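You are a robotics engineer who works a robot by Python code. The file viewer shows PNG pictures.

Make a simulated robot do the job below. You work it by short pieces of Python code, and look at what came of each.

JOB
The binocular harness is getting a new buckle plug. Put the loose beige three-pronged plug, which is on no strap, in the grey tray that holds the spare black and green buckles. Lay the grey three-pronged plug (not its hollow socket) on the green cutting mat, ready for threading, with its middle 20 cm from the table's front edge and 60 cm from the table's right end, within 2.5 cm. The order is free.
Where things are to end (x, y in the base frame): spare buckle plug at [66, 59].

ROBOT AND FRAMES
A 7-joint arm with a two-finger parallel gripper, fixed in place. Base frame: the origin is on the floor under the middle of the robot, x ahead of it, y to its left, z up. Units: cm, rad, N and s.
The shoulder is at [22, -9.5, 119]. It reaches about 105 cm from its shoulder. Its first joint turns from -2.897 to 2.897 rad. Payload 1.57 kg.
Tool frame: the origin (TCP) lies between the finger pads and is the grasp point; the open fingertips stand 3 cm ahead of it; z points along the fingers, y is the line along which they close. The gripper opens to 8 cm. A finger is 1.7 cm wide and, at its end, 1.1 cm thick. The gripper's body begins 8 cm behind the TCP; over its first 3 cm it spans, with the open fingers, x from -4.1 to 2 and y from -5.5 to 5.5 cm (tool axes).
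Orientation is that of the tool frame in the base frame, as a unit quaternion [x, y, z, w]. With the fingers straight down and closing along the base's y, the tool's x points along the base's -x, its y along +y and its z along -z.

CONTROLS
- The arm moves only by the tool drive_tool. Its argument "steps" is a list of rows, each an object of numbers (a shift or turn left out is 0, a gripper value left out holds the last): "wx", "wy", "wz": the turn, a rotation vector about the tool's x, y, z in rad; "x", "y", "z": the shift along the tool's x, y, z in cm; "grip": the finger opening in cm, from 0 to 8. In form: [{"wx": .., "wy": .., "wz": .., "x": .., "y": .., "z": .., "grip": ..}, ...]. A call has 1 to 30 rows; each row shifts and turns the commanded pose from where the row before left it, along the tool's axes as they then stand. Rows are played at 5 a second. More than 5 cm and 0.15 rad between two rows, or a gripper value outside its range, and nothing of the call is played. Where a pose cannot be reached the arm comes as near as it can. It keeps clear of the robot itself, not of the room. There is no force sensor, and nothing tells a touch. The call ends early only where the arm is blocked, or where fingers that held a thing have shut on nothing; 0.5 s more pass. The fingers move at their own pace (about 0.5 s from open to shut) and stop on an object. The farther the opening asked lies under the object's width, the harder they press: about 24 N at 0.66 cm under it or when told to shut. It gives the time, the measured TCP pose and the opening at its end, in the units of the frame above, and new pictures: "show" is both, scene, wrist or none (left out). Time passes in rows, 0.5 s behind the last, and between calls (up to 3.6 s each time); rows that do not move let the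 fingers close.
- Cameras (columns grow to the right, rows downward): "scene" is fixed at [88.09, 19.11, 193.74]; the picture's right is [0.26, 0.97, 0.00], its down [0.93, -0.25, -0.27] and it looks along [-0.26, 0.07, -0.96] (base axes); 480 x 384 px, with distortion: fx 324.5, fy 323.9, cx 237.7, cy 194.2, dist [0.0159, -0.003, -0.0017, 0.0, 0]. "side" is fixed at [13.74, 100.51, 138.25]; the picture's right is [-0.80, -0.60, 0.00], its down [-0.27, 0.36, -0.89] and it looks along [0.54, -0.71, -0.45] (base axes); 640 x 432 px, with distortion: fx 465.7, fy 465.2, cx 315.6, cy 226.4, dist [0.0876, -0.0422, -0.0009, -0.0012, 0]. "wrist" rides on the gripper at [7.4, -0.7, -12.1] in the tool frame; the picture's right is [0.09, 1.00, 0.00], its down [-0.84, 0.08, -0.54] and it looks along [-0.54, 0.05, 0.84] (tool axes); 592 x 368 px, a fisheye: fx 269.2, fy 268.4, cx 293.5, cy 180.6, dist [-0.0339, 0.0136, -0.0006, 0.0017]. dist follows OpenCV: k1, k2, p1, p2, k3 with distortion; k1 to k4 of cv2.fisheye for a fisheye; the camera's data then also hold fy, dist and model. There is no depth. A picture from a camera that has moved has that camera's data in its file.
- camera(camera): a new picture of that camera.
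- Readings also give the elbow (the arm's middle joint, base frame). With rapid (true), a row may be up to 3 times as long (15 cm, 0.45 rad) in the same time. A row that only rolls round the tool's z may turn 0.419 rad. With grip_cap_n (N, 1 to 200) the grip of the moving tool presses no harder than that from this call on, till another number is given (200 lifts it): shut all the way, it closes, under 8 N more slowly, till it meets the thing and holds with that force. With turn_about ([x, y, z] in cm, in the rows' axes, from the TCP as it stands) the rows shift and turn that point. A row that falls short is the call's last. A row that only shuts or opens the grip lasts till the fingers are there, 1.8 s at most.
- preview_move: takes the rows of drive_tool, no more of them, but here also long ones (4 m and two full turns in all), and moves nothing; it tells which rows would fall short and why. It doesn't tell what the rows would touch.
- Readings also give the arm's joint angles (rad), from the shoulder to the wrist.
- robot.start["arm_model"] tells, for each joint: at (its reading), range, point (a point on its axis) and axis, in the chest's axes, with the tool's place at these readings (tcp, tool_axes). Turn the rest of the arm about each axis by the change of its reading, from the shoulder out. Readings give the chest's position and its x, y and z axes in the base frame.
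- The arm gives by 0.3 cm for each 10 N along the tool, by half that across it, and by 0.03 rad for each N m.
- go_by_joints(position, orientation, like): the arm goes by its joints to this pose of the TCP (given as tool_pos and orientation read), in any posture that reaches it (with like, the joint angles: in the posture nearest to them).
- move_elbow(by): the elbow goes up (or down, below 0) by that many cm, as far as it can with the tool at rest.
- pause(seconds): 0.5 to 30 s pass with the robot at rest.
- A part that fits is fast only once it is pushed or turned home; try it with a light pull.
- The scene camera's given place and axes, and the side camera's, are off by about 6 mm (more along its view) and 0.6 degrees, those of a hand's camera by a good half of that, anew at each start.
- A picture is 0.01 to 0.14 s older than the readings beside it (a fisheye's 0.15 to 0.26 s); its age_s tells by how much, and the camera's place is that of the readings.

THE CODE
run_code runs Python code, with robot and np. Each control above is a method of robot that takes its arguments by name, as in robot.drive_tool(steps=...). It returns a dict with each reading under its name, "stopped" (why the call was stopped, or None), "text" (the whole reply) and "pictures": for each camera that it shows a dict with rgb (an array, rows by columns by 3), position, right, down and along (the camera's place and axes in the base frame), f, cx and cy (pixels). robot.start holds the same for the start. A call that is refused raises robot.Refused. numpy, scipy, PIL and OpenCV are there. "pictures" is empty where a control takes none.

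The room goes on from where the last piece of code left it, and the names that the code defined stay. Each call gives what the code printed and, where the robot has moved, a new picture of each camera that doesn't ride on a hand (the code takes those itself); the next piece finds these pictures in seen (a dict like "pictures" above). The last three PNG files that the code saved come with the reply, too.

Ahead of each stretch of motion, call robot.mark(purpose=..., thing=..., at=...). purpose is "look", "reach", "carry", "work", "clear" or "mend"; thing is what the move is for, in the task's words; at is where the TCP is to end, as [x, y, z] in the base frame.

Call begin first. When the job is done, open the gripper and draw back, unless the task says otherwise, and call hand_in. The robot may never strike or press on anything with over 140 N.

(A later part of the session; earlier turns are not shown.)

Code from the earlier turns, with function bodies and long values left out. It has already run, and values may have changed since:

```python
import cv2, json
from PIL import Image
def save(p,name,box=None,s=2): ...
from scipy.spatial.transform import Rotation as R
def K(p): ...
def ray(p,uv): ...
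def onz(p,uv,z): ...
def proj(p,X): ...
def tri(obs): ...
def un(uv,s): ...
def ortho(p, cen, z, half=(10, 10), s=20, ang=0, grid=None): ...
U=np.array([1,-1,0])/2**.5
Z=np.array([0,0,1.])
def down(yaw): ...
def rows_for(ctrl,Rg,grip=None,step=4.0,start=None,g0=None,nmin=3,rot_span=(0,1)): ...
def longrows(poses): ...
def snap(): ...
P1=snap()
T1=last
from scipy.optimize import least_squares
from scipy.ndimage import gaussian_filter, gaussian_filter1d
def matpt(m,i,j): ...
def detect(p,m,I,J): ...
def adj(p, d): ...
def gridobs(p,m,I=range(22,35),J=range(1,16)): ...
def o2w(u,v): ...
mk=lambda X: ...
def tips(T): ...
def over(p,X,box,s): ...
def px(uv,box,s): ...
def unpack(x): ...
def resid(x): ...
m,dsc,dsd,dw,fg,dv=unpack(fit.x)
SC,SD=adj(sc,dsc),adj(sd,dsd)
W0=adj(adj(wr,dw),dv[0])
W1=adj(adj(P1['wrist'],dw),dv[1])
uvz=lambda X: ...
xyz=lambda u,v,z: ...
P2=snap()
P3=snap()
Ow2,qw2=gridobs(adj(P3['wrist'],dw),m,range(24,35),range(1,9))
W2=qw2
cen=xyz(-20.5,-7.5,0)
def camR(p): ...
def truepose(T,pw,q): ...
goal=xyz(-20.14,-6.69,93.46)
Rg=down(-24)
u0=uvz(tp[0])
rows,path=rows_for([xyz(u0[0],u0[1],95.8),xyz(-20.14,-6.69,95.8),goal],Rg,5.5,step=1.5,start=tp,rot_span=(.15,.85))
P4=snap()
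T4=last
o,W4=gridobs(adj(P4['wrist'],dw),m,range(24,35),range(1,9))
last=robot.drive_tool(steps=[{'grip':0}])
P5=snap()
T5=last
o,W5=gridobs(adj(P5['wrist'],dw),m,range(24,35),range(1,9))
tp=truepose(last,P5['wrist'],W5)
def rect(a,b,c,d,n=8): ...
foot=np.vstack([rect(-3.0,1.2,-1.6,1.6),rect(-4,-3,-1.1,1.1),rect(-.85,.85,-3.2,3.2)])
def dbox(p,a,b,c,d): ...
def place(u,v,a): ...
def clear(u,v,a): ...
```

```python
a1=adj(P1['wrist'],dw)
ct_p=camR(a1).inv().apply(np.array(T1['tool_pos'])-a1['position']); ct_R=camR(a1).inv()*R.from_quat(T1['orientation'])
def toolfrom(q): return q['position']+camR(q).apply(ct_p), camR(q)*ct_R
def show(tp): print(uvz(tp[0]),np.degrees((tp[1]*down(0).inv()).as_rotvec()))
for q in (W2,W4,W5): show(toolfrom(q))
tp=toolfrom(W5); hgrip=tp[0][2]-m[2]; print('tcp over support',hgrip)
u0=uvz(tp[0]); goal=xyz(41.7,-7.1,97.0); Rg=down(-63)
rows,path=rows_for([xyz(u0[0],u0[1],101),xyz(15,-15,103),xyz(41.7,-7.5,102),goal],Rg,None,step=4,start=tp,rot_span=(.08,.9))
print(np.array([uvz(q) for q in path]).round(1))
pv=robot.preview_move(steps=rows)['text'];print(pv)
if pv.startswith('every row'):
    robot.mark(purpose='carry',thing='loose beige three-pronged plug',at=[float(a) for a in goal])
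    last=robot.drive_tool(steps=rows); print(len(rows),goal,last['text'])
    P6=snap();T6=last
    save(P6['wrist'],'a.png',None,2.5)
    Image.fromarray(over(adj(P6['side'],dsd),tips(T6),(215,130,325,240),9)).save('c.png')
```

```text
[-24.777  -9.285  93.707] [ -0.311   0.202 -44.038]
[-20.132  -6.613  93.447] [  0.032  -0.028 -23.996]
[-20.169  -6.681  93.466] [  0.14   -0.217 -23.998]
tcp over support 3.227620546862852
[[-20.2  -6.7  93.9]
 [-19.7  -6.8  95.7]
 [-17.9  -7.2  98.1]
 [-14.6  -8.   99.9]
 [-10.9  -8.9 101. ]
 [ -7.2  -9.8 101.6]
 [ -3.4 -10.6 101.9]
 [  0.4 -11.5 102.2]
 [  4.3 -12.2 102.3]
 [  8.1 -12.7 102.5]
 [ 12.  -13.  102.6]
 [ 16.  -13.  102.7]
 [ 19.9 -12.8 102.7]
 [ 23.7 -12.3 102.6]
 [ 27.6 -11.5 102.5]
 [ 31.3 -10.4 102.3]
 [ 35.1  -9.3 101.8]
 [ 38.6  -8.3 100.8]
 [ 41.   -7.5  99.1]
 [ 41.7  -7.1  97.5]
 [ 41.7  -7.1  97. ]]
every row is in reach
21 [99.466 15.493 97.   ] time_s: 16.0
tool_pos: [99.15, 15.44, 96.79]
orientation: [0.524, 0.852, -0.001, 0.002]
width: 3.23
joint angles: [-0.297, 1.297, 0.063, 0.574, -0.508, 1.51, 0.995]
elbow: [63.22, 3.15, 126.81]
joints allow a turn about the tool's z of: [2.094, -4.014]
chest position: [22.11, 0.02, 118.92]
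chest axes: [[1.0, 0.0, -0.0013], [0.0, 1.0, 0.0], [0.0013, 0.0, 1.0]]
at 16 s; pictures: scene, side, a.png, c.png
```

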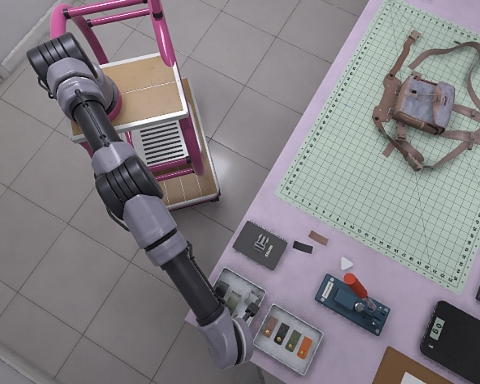

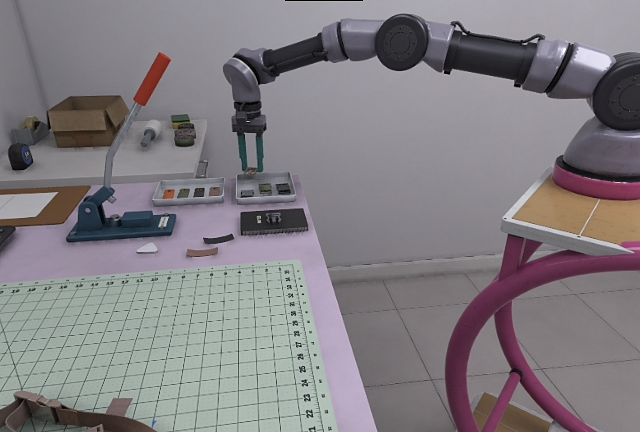

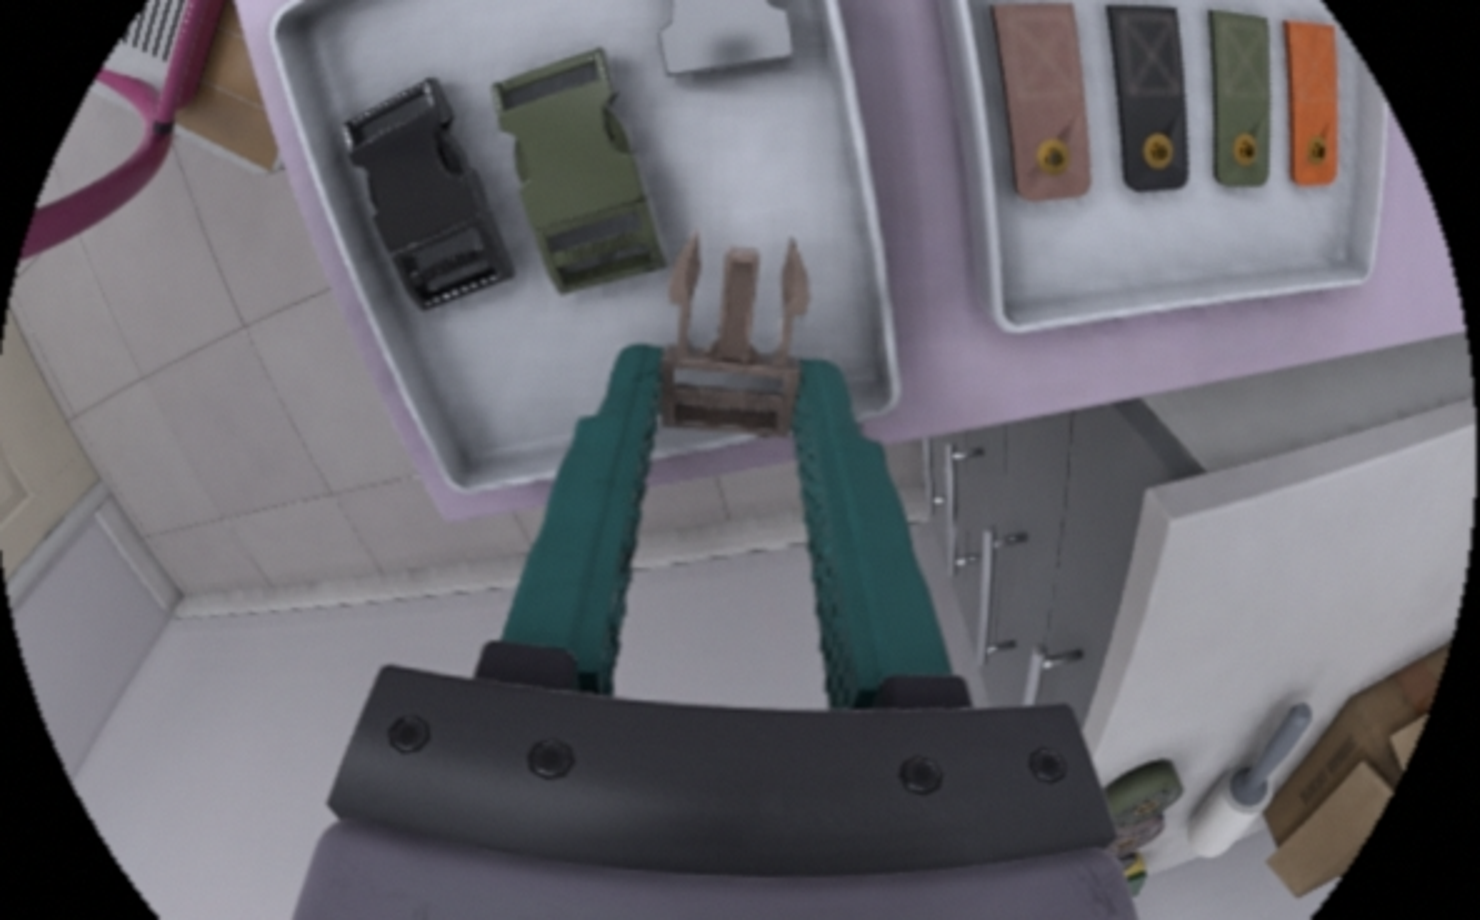

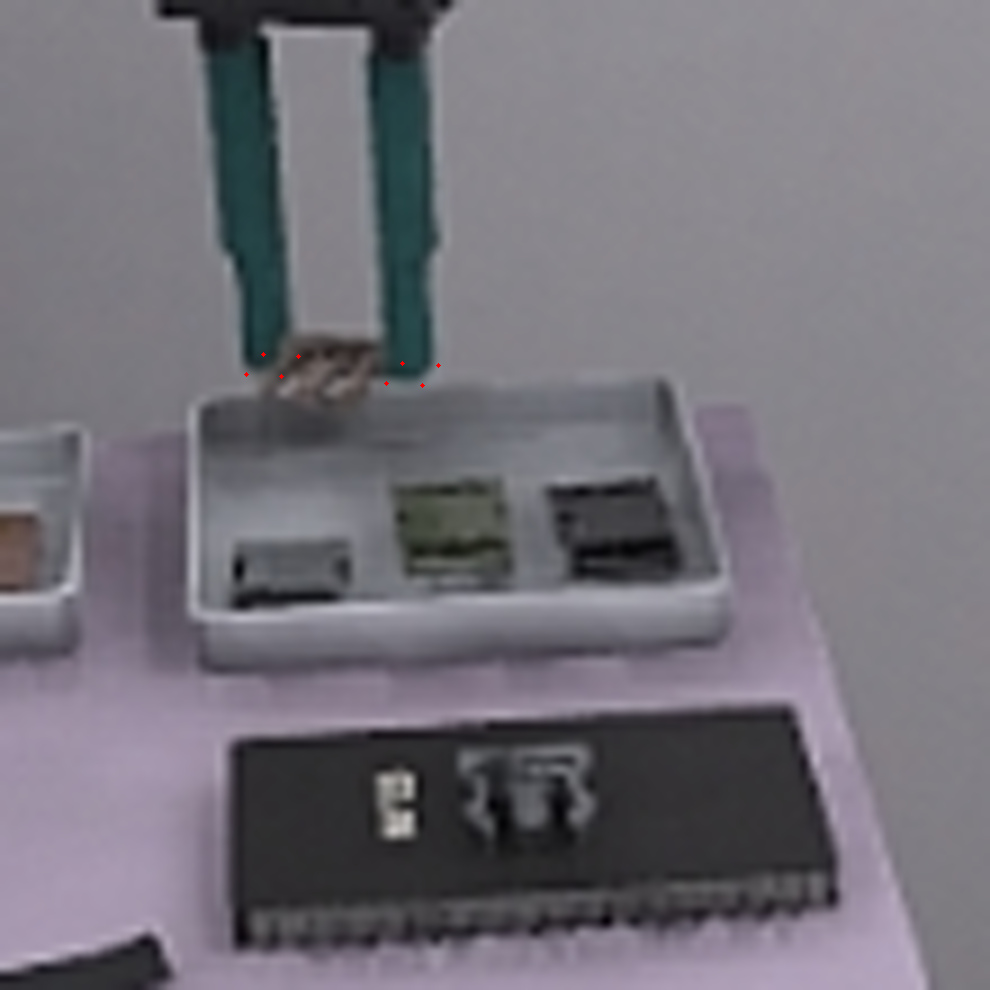

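```python
A=lambda uv:px(uv,(180,200),7);B=lambda uv:px(uv,(200,150),9);C=lambda uv:px(uv,(0,0),2.5)
feat=[('rim--',(311,470),(860,405),(276,20)),('rim+-',(115,820),(810,198),(458,489)),('rim++',(411,1004),(328,220),(894,406)),('table',(33,835),(882,226),(449,522)),('t2+-',(512,1003),(222,246),(1005,328)),('t2++',(868,1222),None,(1367,281)),
('s1',(612,922),(130,345),(1052,157)),('s2',(692,973),None,(1157,151)),('s3',(773,1021),None,(1246,149)),('s4',(853,1070),None,(1318,151)),('g+-',(293,770),(638,300),(560,294)),('g++',(361,811),(527,304),(665,267)),('b++',(280,737),(682,305),(513,276)),('b+-',(211,697),(790,298),(421,310))]
W6n=adj(P6['wrist'],dw)
def locate(Wn,feat):
    X0=np.array([tri([(SC,A(a)),(Wn,C(c))]+([(SD,B(b))] if b else []))[0] for n,a,b,c in feat])
    def r(x):
        q=adj(Wn,x[:6]);out=[x[:6]/np.r_[[.25]*3,[.003]*3]]
        for (n,a,b,c),X in zip(feat,x[6:].reshape(-1,3)):
            out+=[(proj(SC,X)[0]-A(a))/.5,(proj(q,X)[0]-C(c))/1.]
            if b: out.append((proj(SD,X)[0]-B(b))/.5)
        return np.concatenate(out)
    f=least_squares(r,np.r_[np.zeros(6),X0.ravel()],loss='soft_l1');print(f.x[:6],np.sqrt(np.mean(f.fun**2)))
    for ft,X in zip(feat,f.x[6:].reshape(-1,3)): print(ft[0],uvz(X))
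    return adj(Wn,f.x[:6])
W6=locate(W6n,feat); tp=toolfrom(W6); show(tp); show(toolfrom(W6n))
ims=[]
for z in (90.3,91.0,92.3):
    im=ortho(W6,xyz(39,-8,0),z,(7,7),35,-45,1)
    for u,v in place(41.7,-7.1,-18): cv2.circle(im,(int(245+(u-39)*35),int(245-(v+8)*35)),2,(255,255,0),-1)
    ims.append(im)
Image.fromarray(np.hstack(ims)).save('a.png')
```

```text
[-0.131 -0.025 -0.4    0.     0.    -0.001] 0.44187278881252584
rim-- [ 27.902 -17.394  91.892]
rim+- [ 44.326 -17.397  91.941]
rim++ [44.265 -2.94  91.987]
table [ 46.938 -20.012  89.914]
t2+- [42.199  0.524 92.179]
t2++ [42.242 16.782 92.14 ]
s1 [37.591  2.86  90.972]
s2 [37.619  6.663 90.905]
s3 [37.566 10.391 91.05 ]
s4 [37.57  14.066 91.134]
g+- [ 39.029 -11.835  90.963]
g++ [38.973 -8.593 91.069]
b++ [ 38.097 -13.01   91.072]
b+- [ 38.235 -16.344  91.07 ]
[41.369 -7.309 97.051] [ -0.157  -0.102 -63.024]
[41.638 -7.238 96.734] [ -0.14  -0.14 -63.09]
at 16 s; pictures: a.png
```

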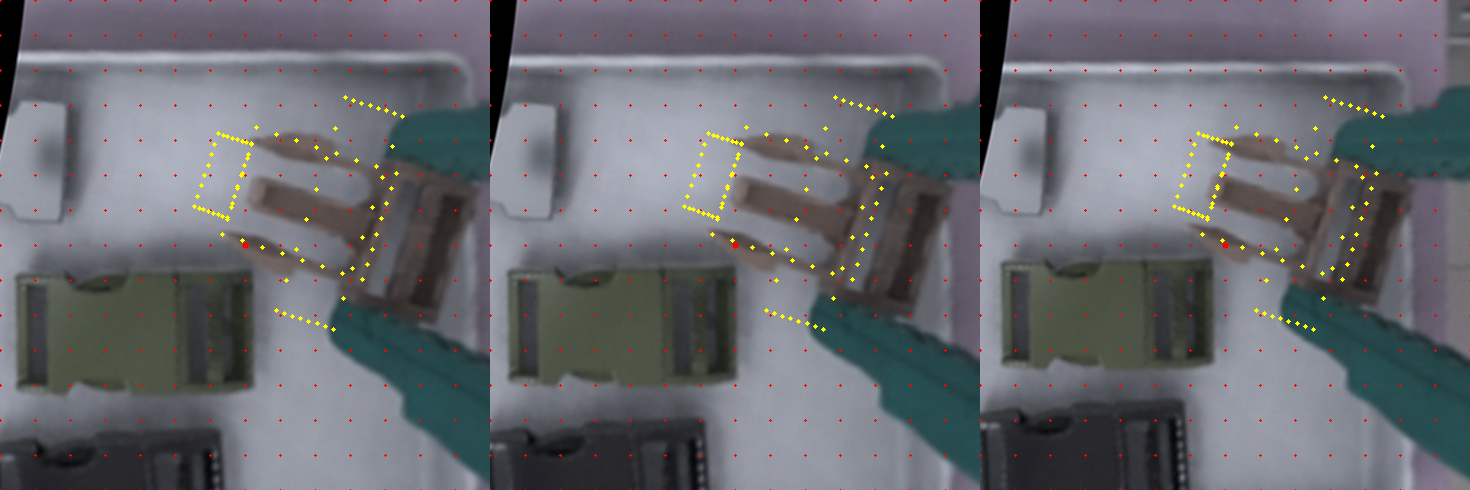

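```python
goal=xyz(41.6,-7.1,93.5)
rows,path=rows_for([xyz(41.6,-7.1,95.8),goal],down(-63),None,step=1.2,start=tp)
robot.mark(purpose='carry',thing='loose beige three-pronged plug',at=[float(a) for a in goal])
last=robot.drive_tool(steps=rows); print(len(rows),goal,last['text'])
P7=snap();T7=last
save(P7['wrist'],'a.png',None,2.5)
Image.fromarray(over(adj(P7['side'],dsd),tips(T7),(215,130,325,240),9)).save('c.png')
for n,a,b in [('nb--',(470,145),(972,688)),('nb-+',(755,300),(366,730)),('nb++',(652,497),(367,563)),('nb+-',(366,328),(930,526))]:
    X,e=tri([(SC,A(a)),(SD,B(b))]);print(n,uvz(X),e)
Image.fromarray(np.hstack([ortho(p,xyz(16,-11.5,0),91.9,(5,5),45,-45,1) for p in(SC,SD,W0)])).save('b.png')
```

```text
6 [99.395 15.564 93.5  ] time_s: 17.5
tool_pos: [99.48, 15.31, 93.4]
orientation: [0.523, 0.852, 0.001, 0.0]
width: 3.23
joint angles: [-0.293, 1.354, 0.066, 0.541, -0.492, 1.475, 1.004]
elbow: [63.64, 3.0, 124.31]
joints allow a turn about the tool's z of: [2.094, -4.014]
chest position: [22.1, 0.02, 118.93]
chest axes: [[1.0, 0.0, -0.0012], [0.0, 1.0, 0.0], [0.0012, 0.0, 1.0]]
nb-- [ 11.814 -18.526  91.159] [0.01, 0.01]
nb-+ [11.594 -3.959 91.244] [0.05, 0.05]
nb++ [21.46  -3.911 91.041] [0.0, 0.0]
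nb+- [ 21.35  -18.537  91.147] [0.07, 0.07]
at 18 s; pictures: scene, side, a.png, c.png, b.png
```

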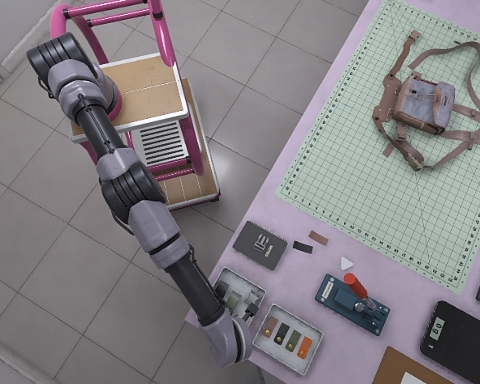

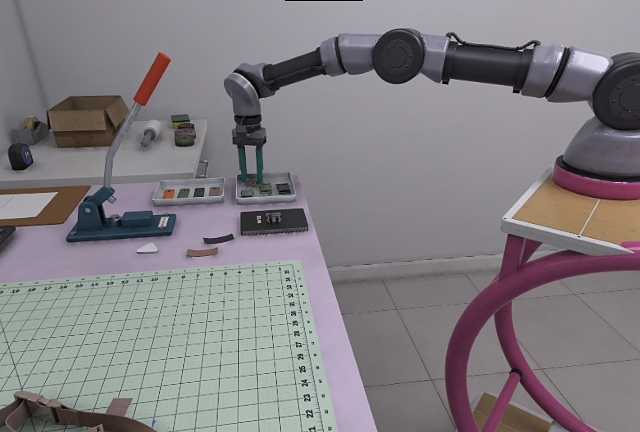

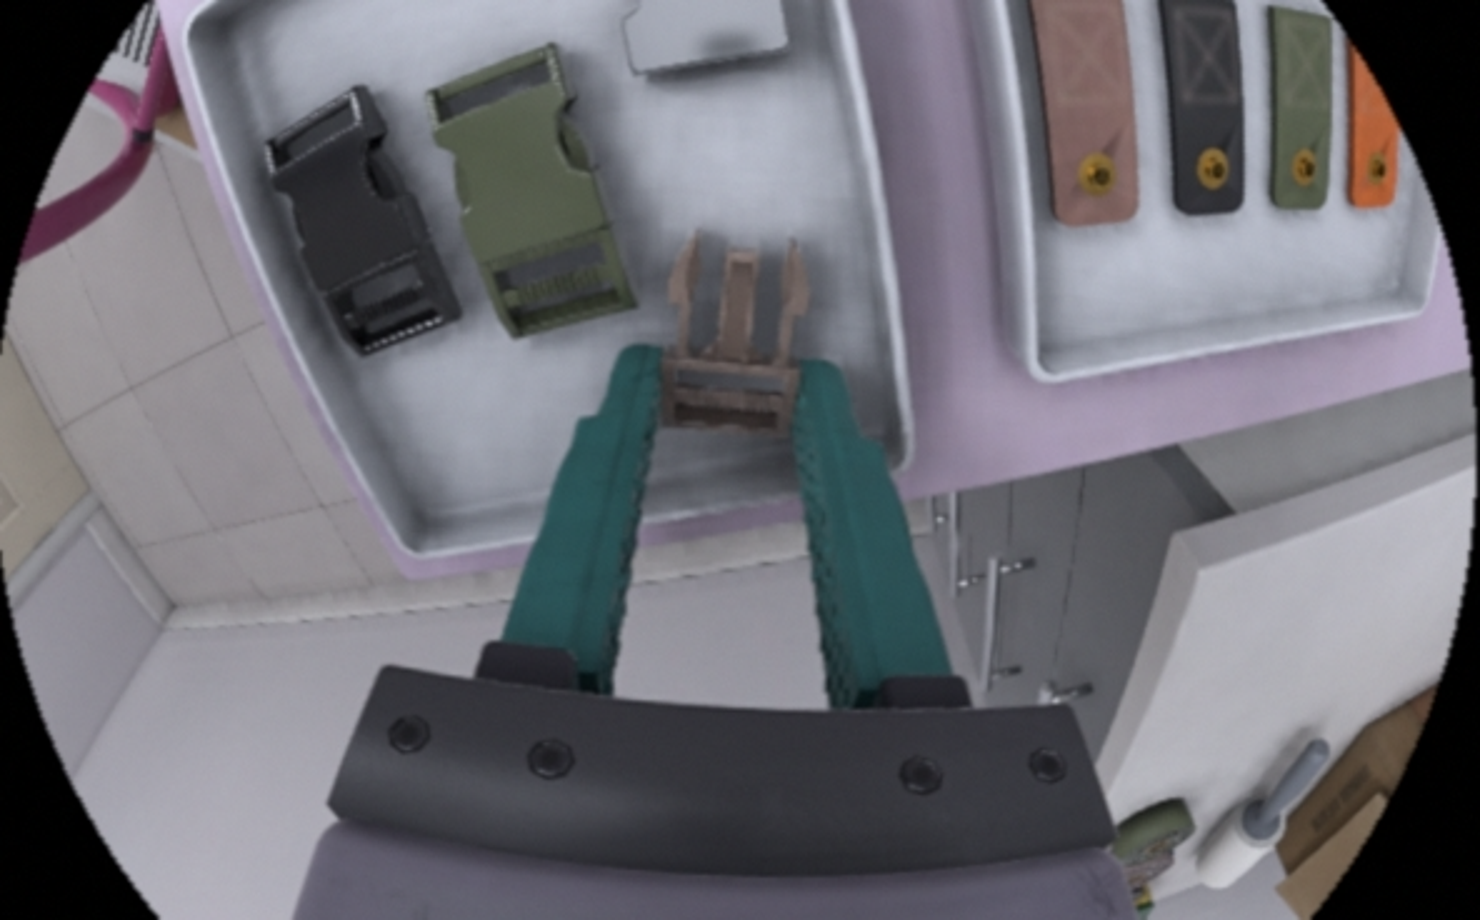

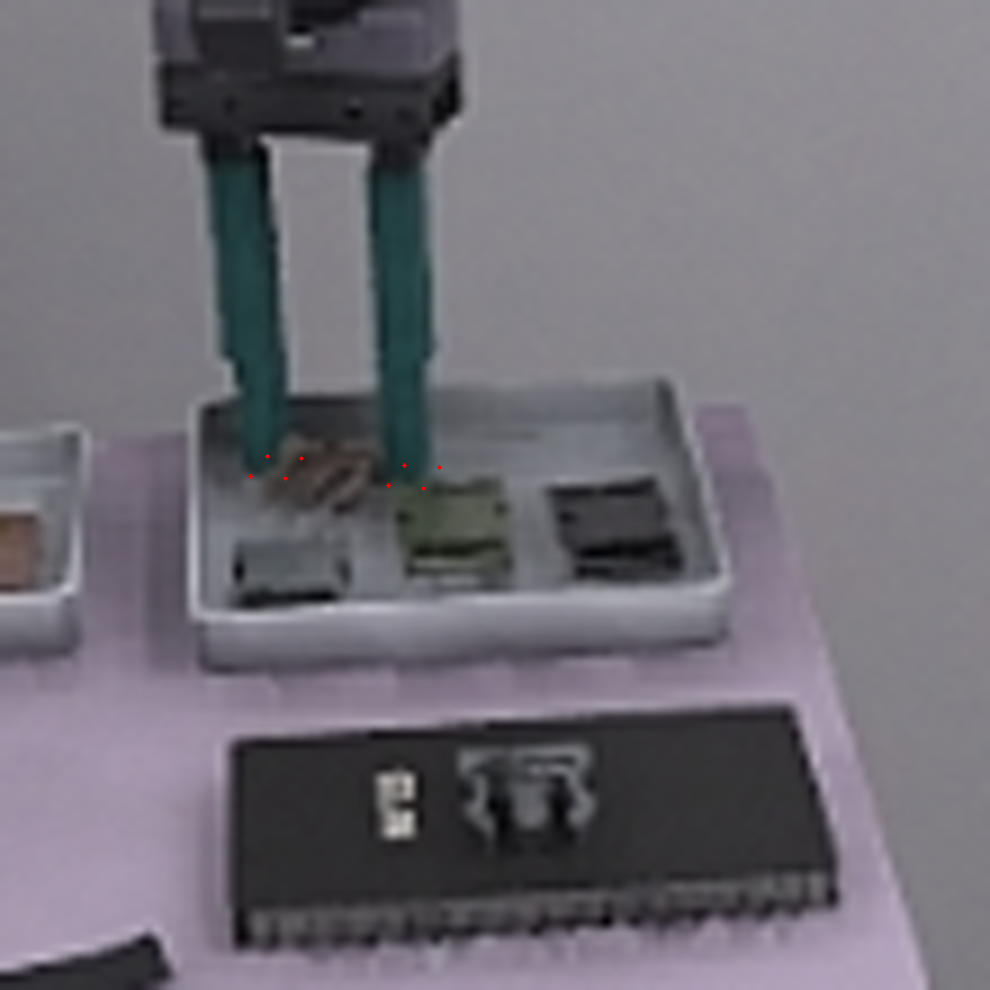

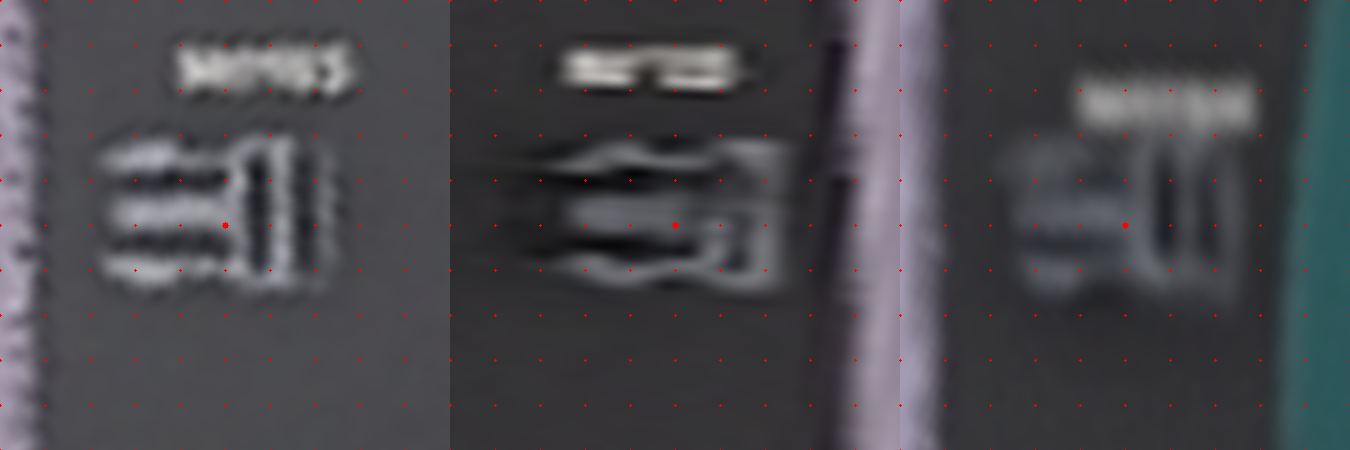

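```python
cur=(goal,down(-63)); up=xyz(41.4,-7.1,97.5)
rows,_=rows_for([xyz(41.6,-7.1,96.5),up],down(-63),4.0,step=2,start=cur)
robot.mark(purpose='clear',thing='loose beige three-pronged plug',at=[float(a) for a in up])
last=robot.drive_tool(steps=[{'grip':4.0}]+rows); print(last['stopped'],last['tool_pos'],last['width'])
if not last['stopped']:
    goal=xyz(16.95,-11.25,97.8)
    rows,path=rows_for([xyz(38,-8,101),xyz(18,-11.25,101.5),goal],down(-45),5.5,step=3.8,start=(up,down(-63)))
    robot.mark(purpose='reach',thing='grey three-pronged plug',at=[float(a) for a in goal])
    last=robot.drive_tool(steps=rows); print(len(rows),goal,last['text'])
P8=snap();T8=last
save(P8['wrist'],'a.png',None,2.5)
Image.fromarray(over(adj(P8['side'],dsd),tips(T8),(215,140,325,250),9)).save('c.png')
```

```text
None [99.39, 15.42, 97.31] 4.02
11 [79.031 30.06  97.8  ] time_s: 21.8
tool_pos: [79.15, 30.03, 97.43]
orientation: [0.384, 0.923, 0.001, 0.0]
width: 5.55
joint angles: [-0.492, 0.935, 0.192, 1.342, -0.475, 1.028, 1.248]
elbow: [54.8, 8.94, 141.46]
joints allow a turn about the tool's z of: [3.316, -4.538]
chest position: [22.09, 0.06, 118.93]
chest axes: [[1.0, 0.0, -0.0011], [0.0, 1.0, -0.0003], [0.0011, 0.0003, 1.0]]
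at 22 s; pictures: scene, side, a.png, c.png
```

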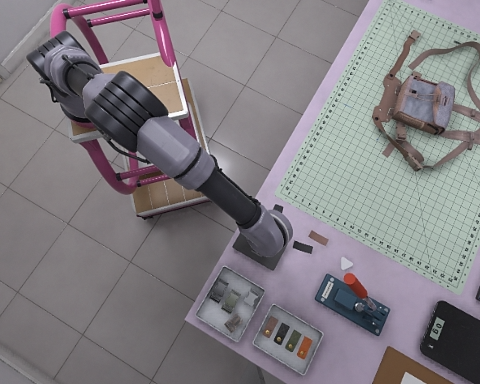

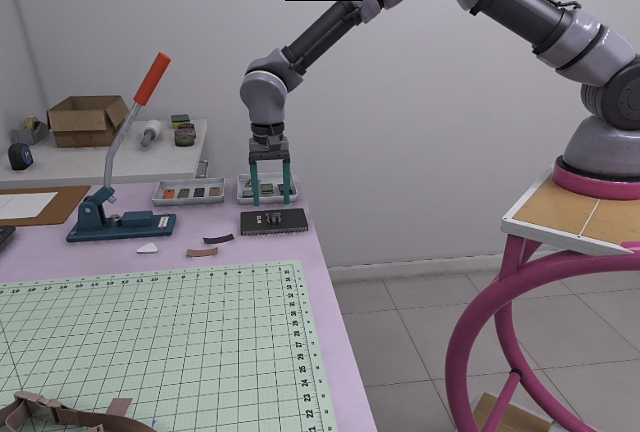

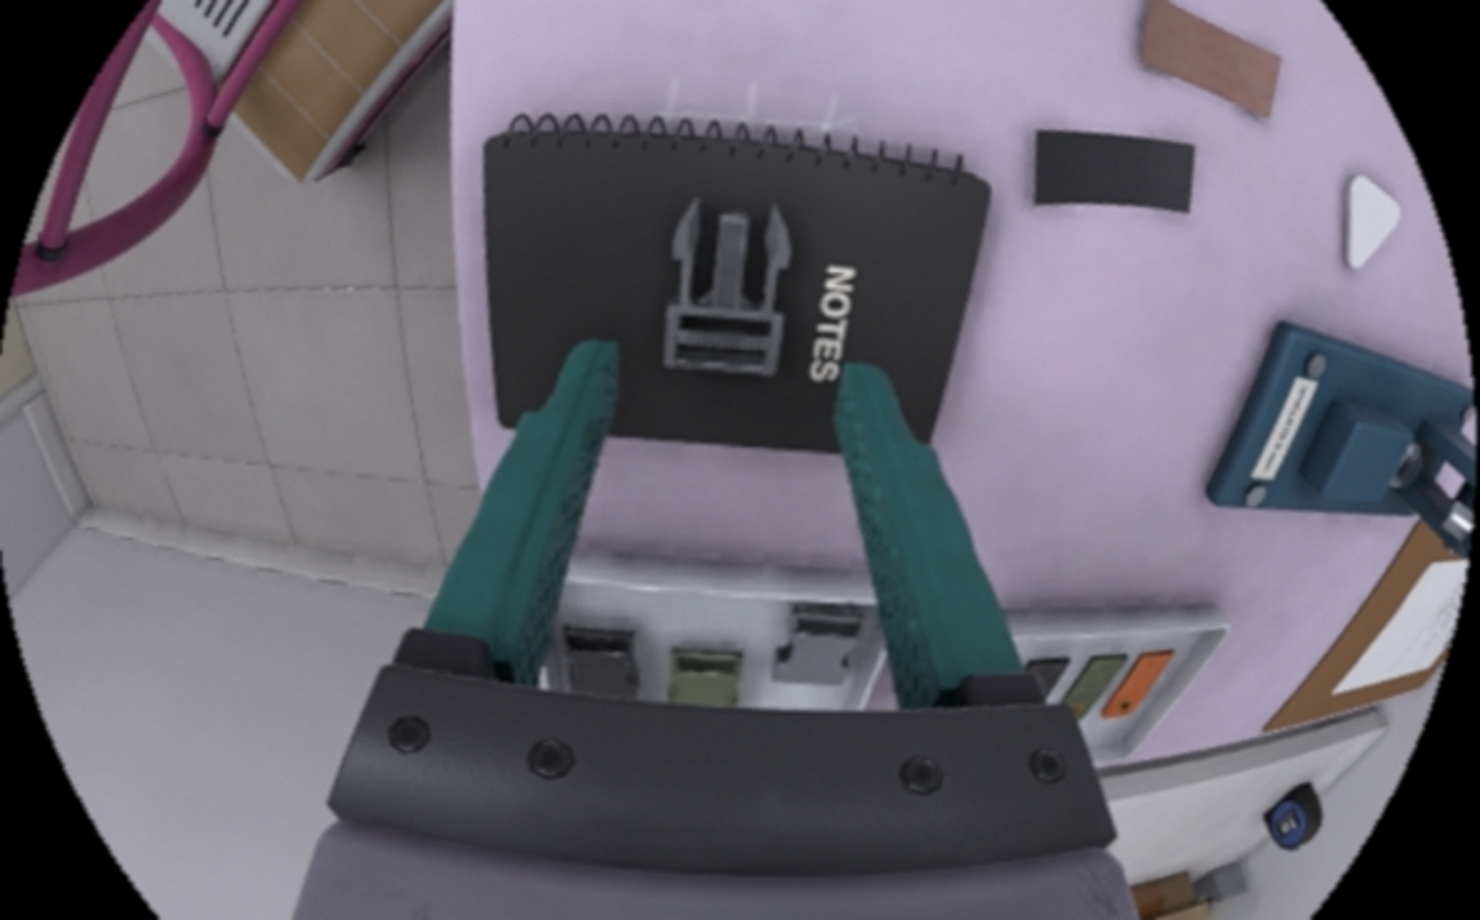

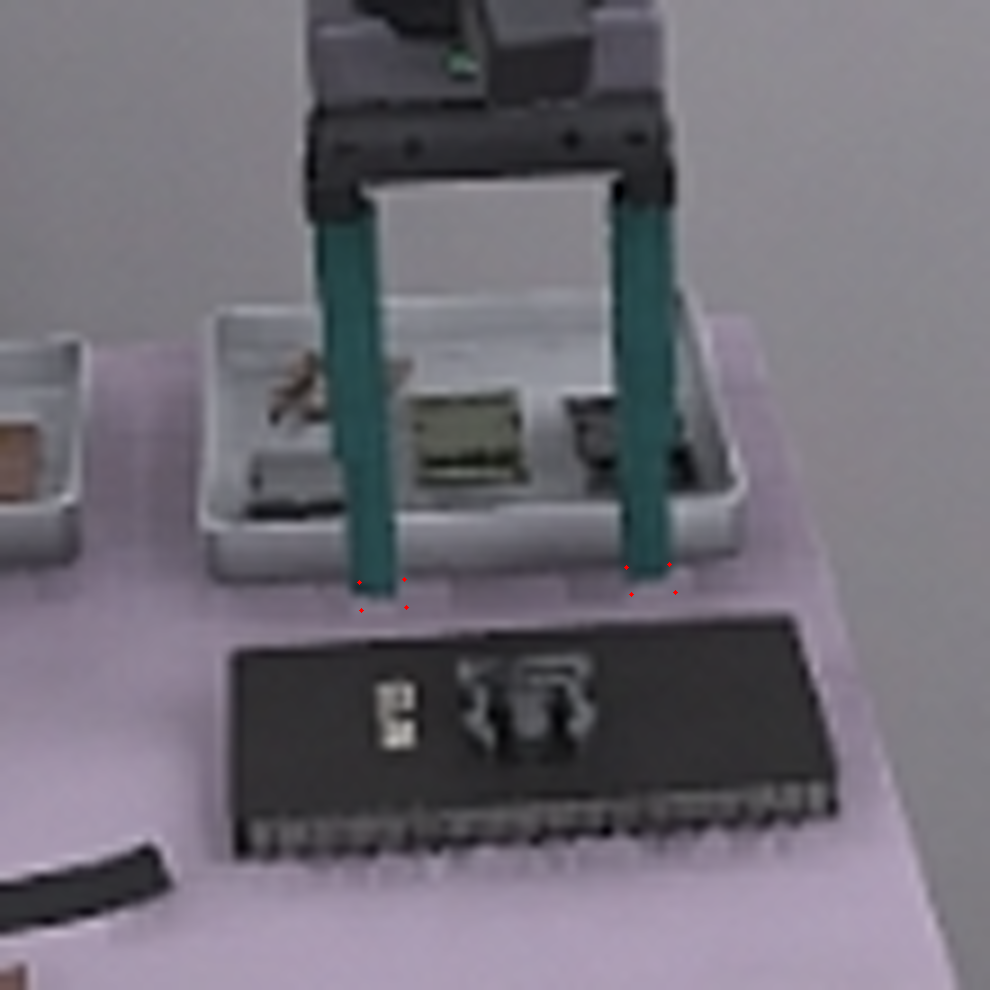

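```python
W8n=adj(P8['wrist'],dw)
feat=[('nb--',(470,145),(972,688),(485,140)),('nb-+',(755,300),(366,730),(990,182)),('nb++',(652,497),(367,563),(928,450)),('nb+-',(366,328),(930,526),(499,426)),
('N',(640,322),(533,657),(841,267)),('S',(607,397),(531,592),(823,382)),('blk--',(807,285),None,(1036,129)),('blk-+',(932,324),None,(1194,145)),('blk++',(920,377),None,(1189,212)),('blk+-',(790,335),None,(1035,205)),('screw',(1064,556),None,(1317,364)),('screw2',(999,697),None,(1255,495))]
W8=locate(W8n,feat); tp=toolfrom(W8); show(tp); show(toolfrom(W8n))
Image.fromarray(over(W8,tips(T8),(200,60,390,220),7)).save('a.png')
Image.fromarray(np.hstack([ortho(W8,xyz(16.95,-11.25,0),92.05,(5,4),70,-45,1),ortho(W1,xyz(-24.8,-9.32,0),91.14,(5,4),70,-44,1)])).save('b.png')
Image.fromarray(np.hstack([ortho(p,xyz(37,-10,0),91,(11,10),28,-45,1) for p in(SC,adj(P8['scene'],dsc))])).save('c.png')
```

```text
[ 0.1    0.204 -0.374 -0.     0.     0.001] 0.5011335061259986
nb-- [ 11.778 -18.529  91.175]
nb-+ [11.632 -3.963 91.218]
nb++ [21.191 -3.852 91.087]
nb+- [ 21.39  -18.556  91.152]
N [14.974 -7.985 91.206]
S [18.77  -7.946 91.222]
blk-- [ 9.704 -2.257 90.007]
blk-+ [ 8.549  3.386 90.808]
blk++ [10.88   3.992 90.669]
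blk+- [12.13  -1.923 90.368]
screw [14.795 12.627 91.884]
screw2 [21.457 12.748 91.772]
[ 17.118 -11.068  97.974] [  0.205  -0.052 -45.145]
[ 17.16  -11.167  97.549] [  0.163  -0.029 -45.101]
at 22 s; pictures: a.png, b.png, c.png
```

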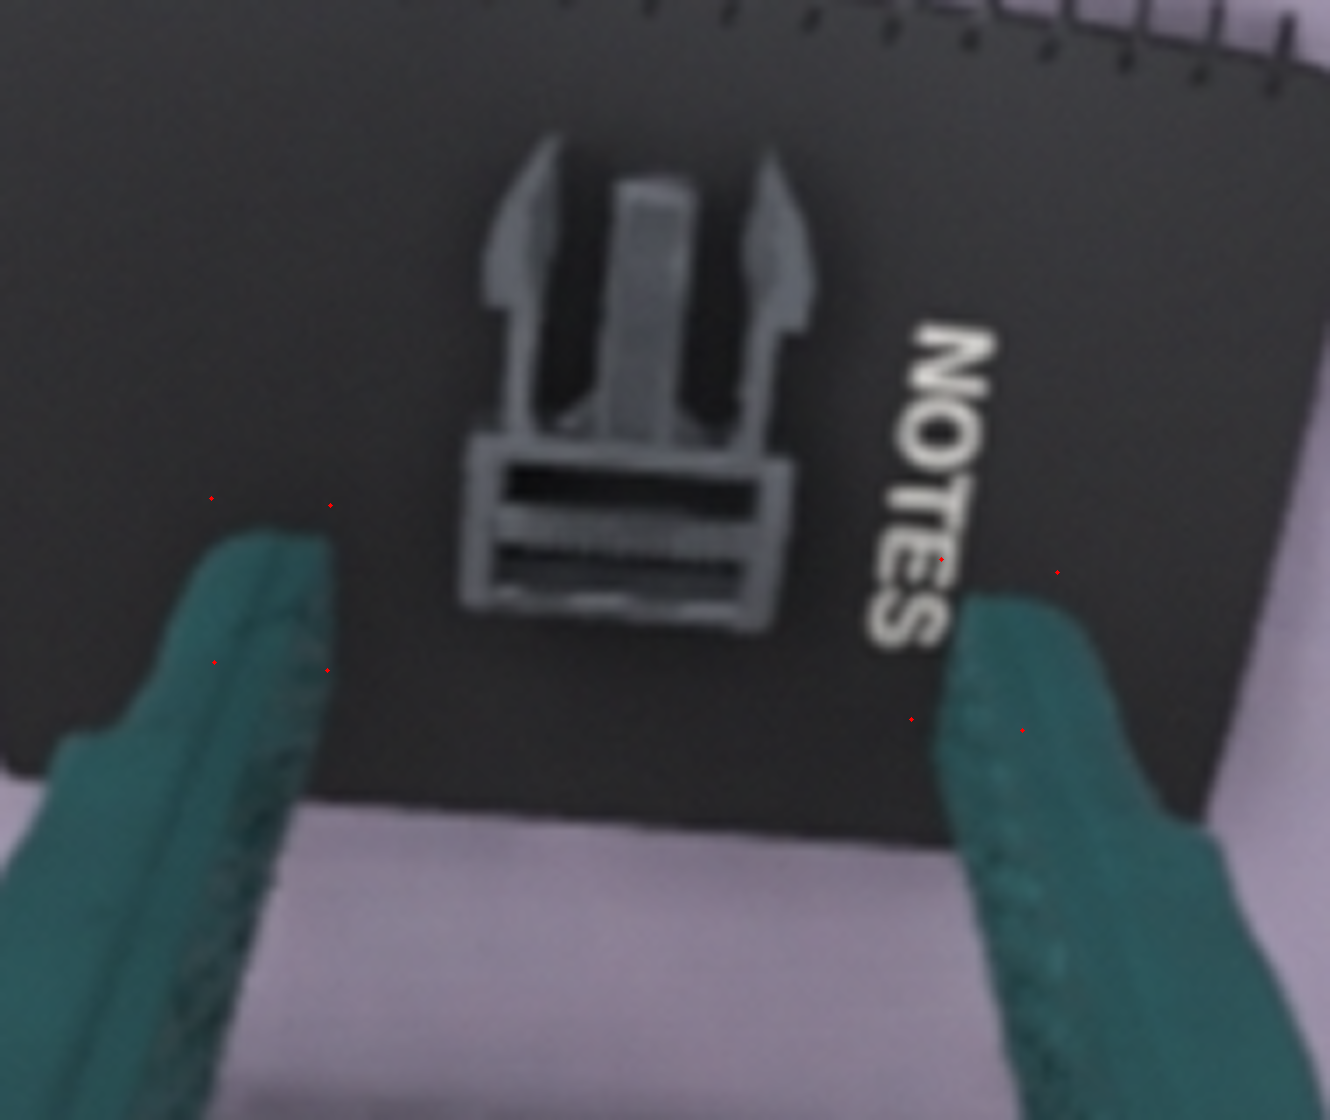

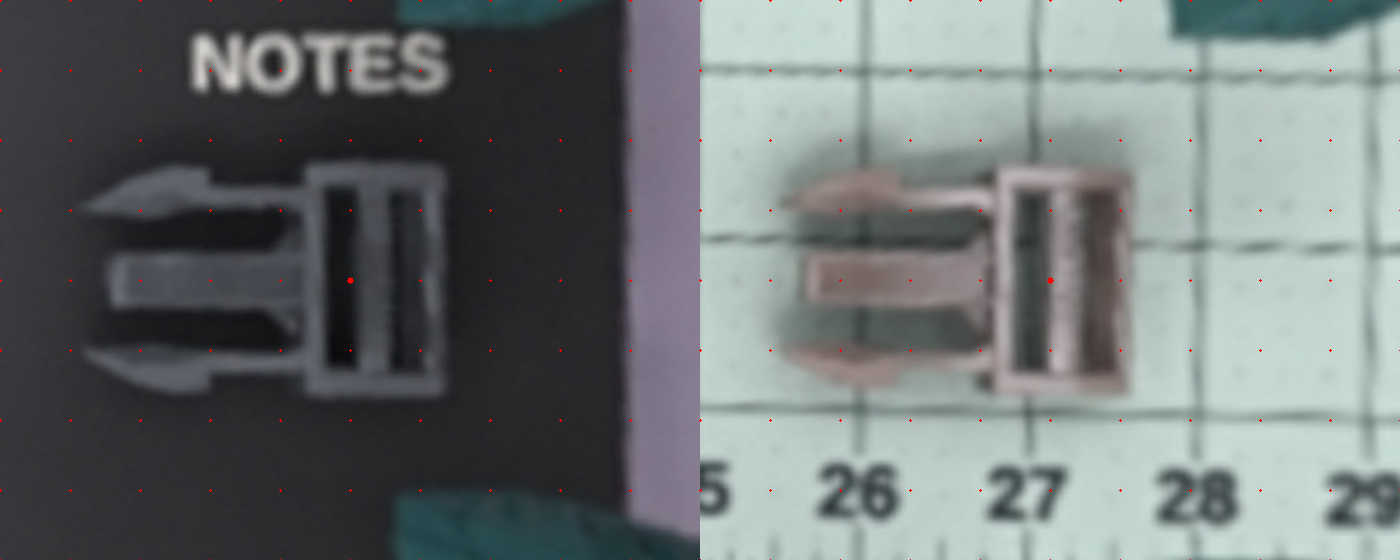

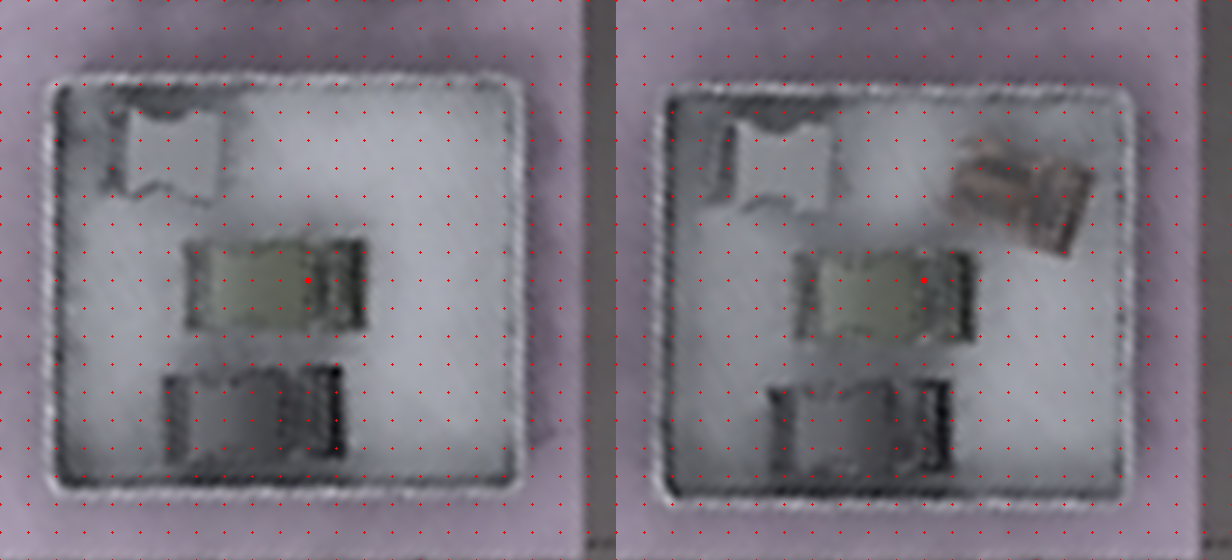

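```python
goal=xyz(17.05,-11.24,94.58)
rows,path=rows_for([xyz(17.05,-11.24,96.5),goal],down(-44.8),5.5,step=1.2,start=tp)
robot.mark(purpose='reach',thing='grey three-pronged plug',at=[float(a) for a in goal])
last=robot.drive_tool(steps=rows); print(len(rows),goal,last['text'])
P9=snap();T9=last
cr=lambda p:cv2.resize(p['rgb'][70:200,210:380],None,fx=4.5,fy=4.5,interpolation=cv2.INTER_CUBIC)
Image.fromarray(np.hstack([cr(P9['wrist']),cr(P4['wrist'])])).save('b.png')
Image.fromarray(over(adj(P9['side'],dsd),tips(T9),(215,140,325,250),9)).save('c.png')
c0=onz(SC,A((33,835)),90); c1=onz(SC,un((1108,0),3),90); e1=(c1-c0)/np.linalg.norm(c1-c0); e2=np.array([e1[1],-e1[0],0])
TG=c0+60*e1+20*e2; print('corner',c0,e1,'target',TG,uvz(TG))
```

```text
5 [79.108 29.996 94.58 ] time_s: 23.1
tool_pos: [78.9, 29.9, 94.39]
orientation: [0.381, 0.924, 0.0, -0.002]
width: 5.55
joint angles: [-0.496, 0.981, 0.185, 1.346, -0.464, 0.972, 1.262]
elbow: [55.35, 9.32, 139.67]
joints allow a turn about the tool's z of: [3.316, -4.538]
chest position: [22.09, 0.06, 118.93]
chest axes: [[1.0, 0.0, -0.0011], [0.0, 1.0, -0.0003], [0.0011, 0.0003, 1.0]]
corner [93.96   2.725 90.   ] [-0.709  0.705  0.   ] target [65.534 59.223 90.   ] [-13.215  -0.172  90.   ]
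at 23 s; pictures: scene, side, b.png, c.png
```

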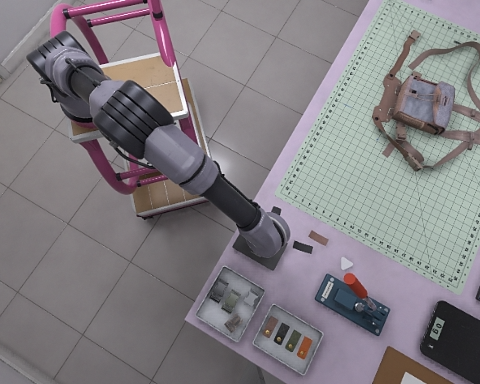

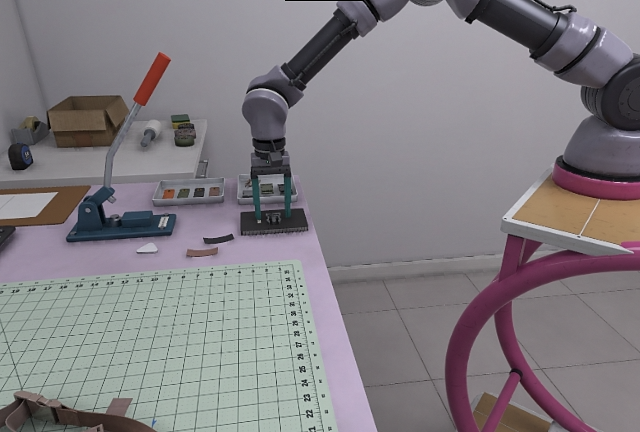

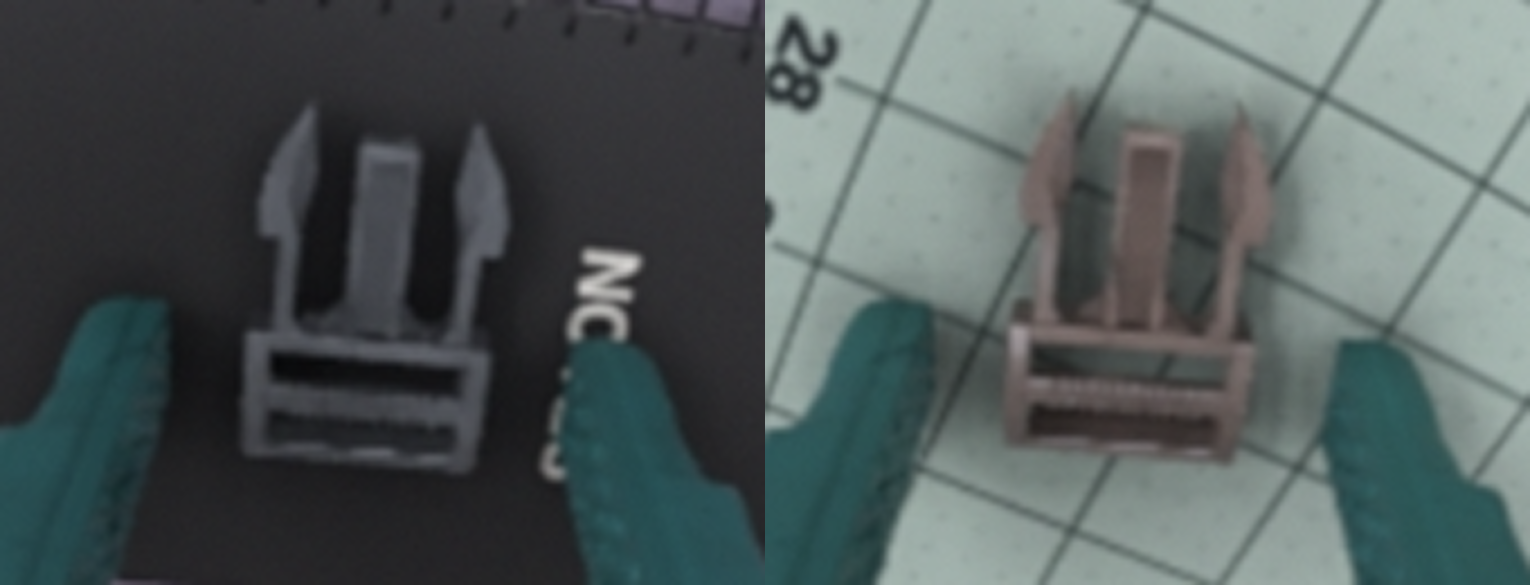

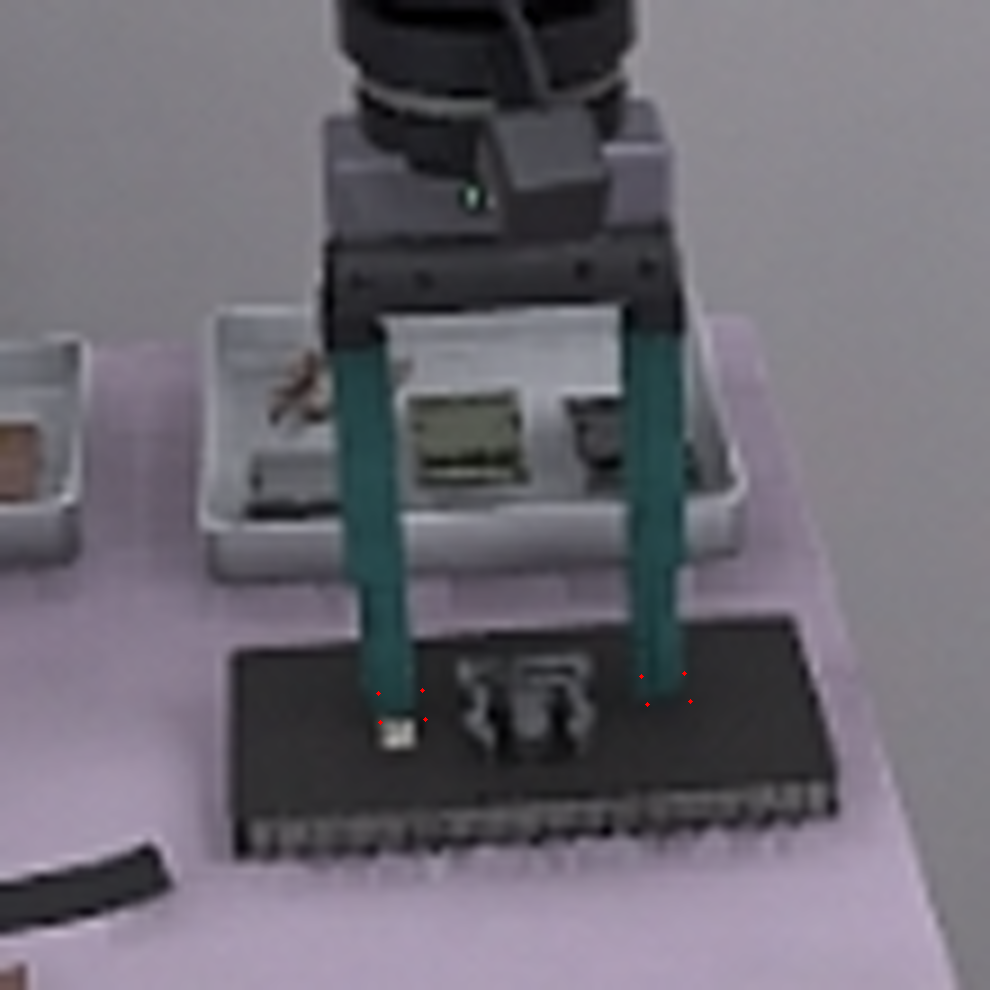

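```python
robot.mark(purpose='reach',thing='grey three-pronged plug',at=[float(a) for a in goal])
last=robot.drive_tool(steps=[{'grip':0}]); print(last['stopped'],last['width'])
if 2.9<last['width']<3.5:
    cur=(goal,down(-44.8)); mid=np.array([65.7,59.1,0]); goal=mid+1.25*U+93.6*Z
    rows,path=rows_for([cur[0]+5.5*Z,goal+6.5*Z,goal+.3*Z],down(-45),None,step=3.4,start=cur,rot_span=(.1,.9))
    rows.append({'z':0.3})
    robot.mark(purpose='carry',thing='grey three-pronged plug',at=[float(a) for a in goal])
    last=robot.drive_tool(steps=rows); print(len(rows),goal,last['text'])
P10=snap();T10=last
save(P10['wrist'],'a.png',None,2.5)
o,W10=gridobs(adj(P10['wrist'],dw),m,range(27,35),range(1,12)); tp=toolfrom(W10); show(tp); print(uvz(goal))
save(P10['side'],'b.png',(150,250,260,340),8)
```

```text
None 3.21
15 [66.584 58.216 93.6  ] time_s: 28.1
tool_pos: [66.53, 58.04, 93.38]
orientation: [0.382, 0.924, 0.0, -0.003]
width: 3.21
joint angles: [-0.951, 1.332, 0.136, 0.592, -0.555, 1.45, 1.395]
elbow: [46.8, 25.99, 125.34]
joints allow a turn about the tool's z of: [1.745, -4.538]
chest position: [22.08, 0.15, 118.93]
chest axes: [[1.0, 0.0, -0.001], [0.0, 1.0, -0.0009], [0.001, 0.0009, 1.0]]
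55 0.1035824404588023 [-0.057 -0.122 -0.197] [ 0.019 -0.012 -0.091]
[-11.833  -0.223  93.567] [ -0.035   0.193 -44.693]
[-11.761  -0.141  93.6  ]
at 28 s; pictures: scene, side, a.png, b.png
```

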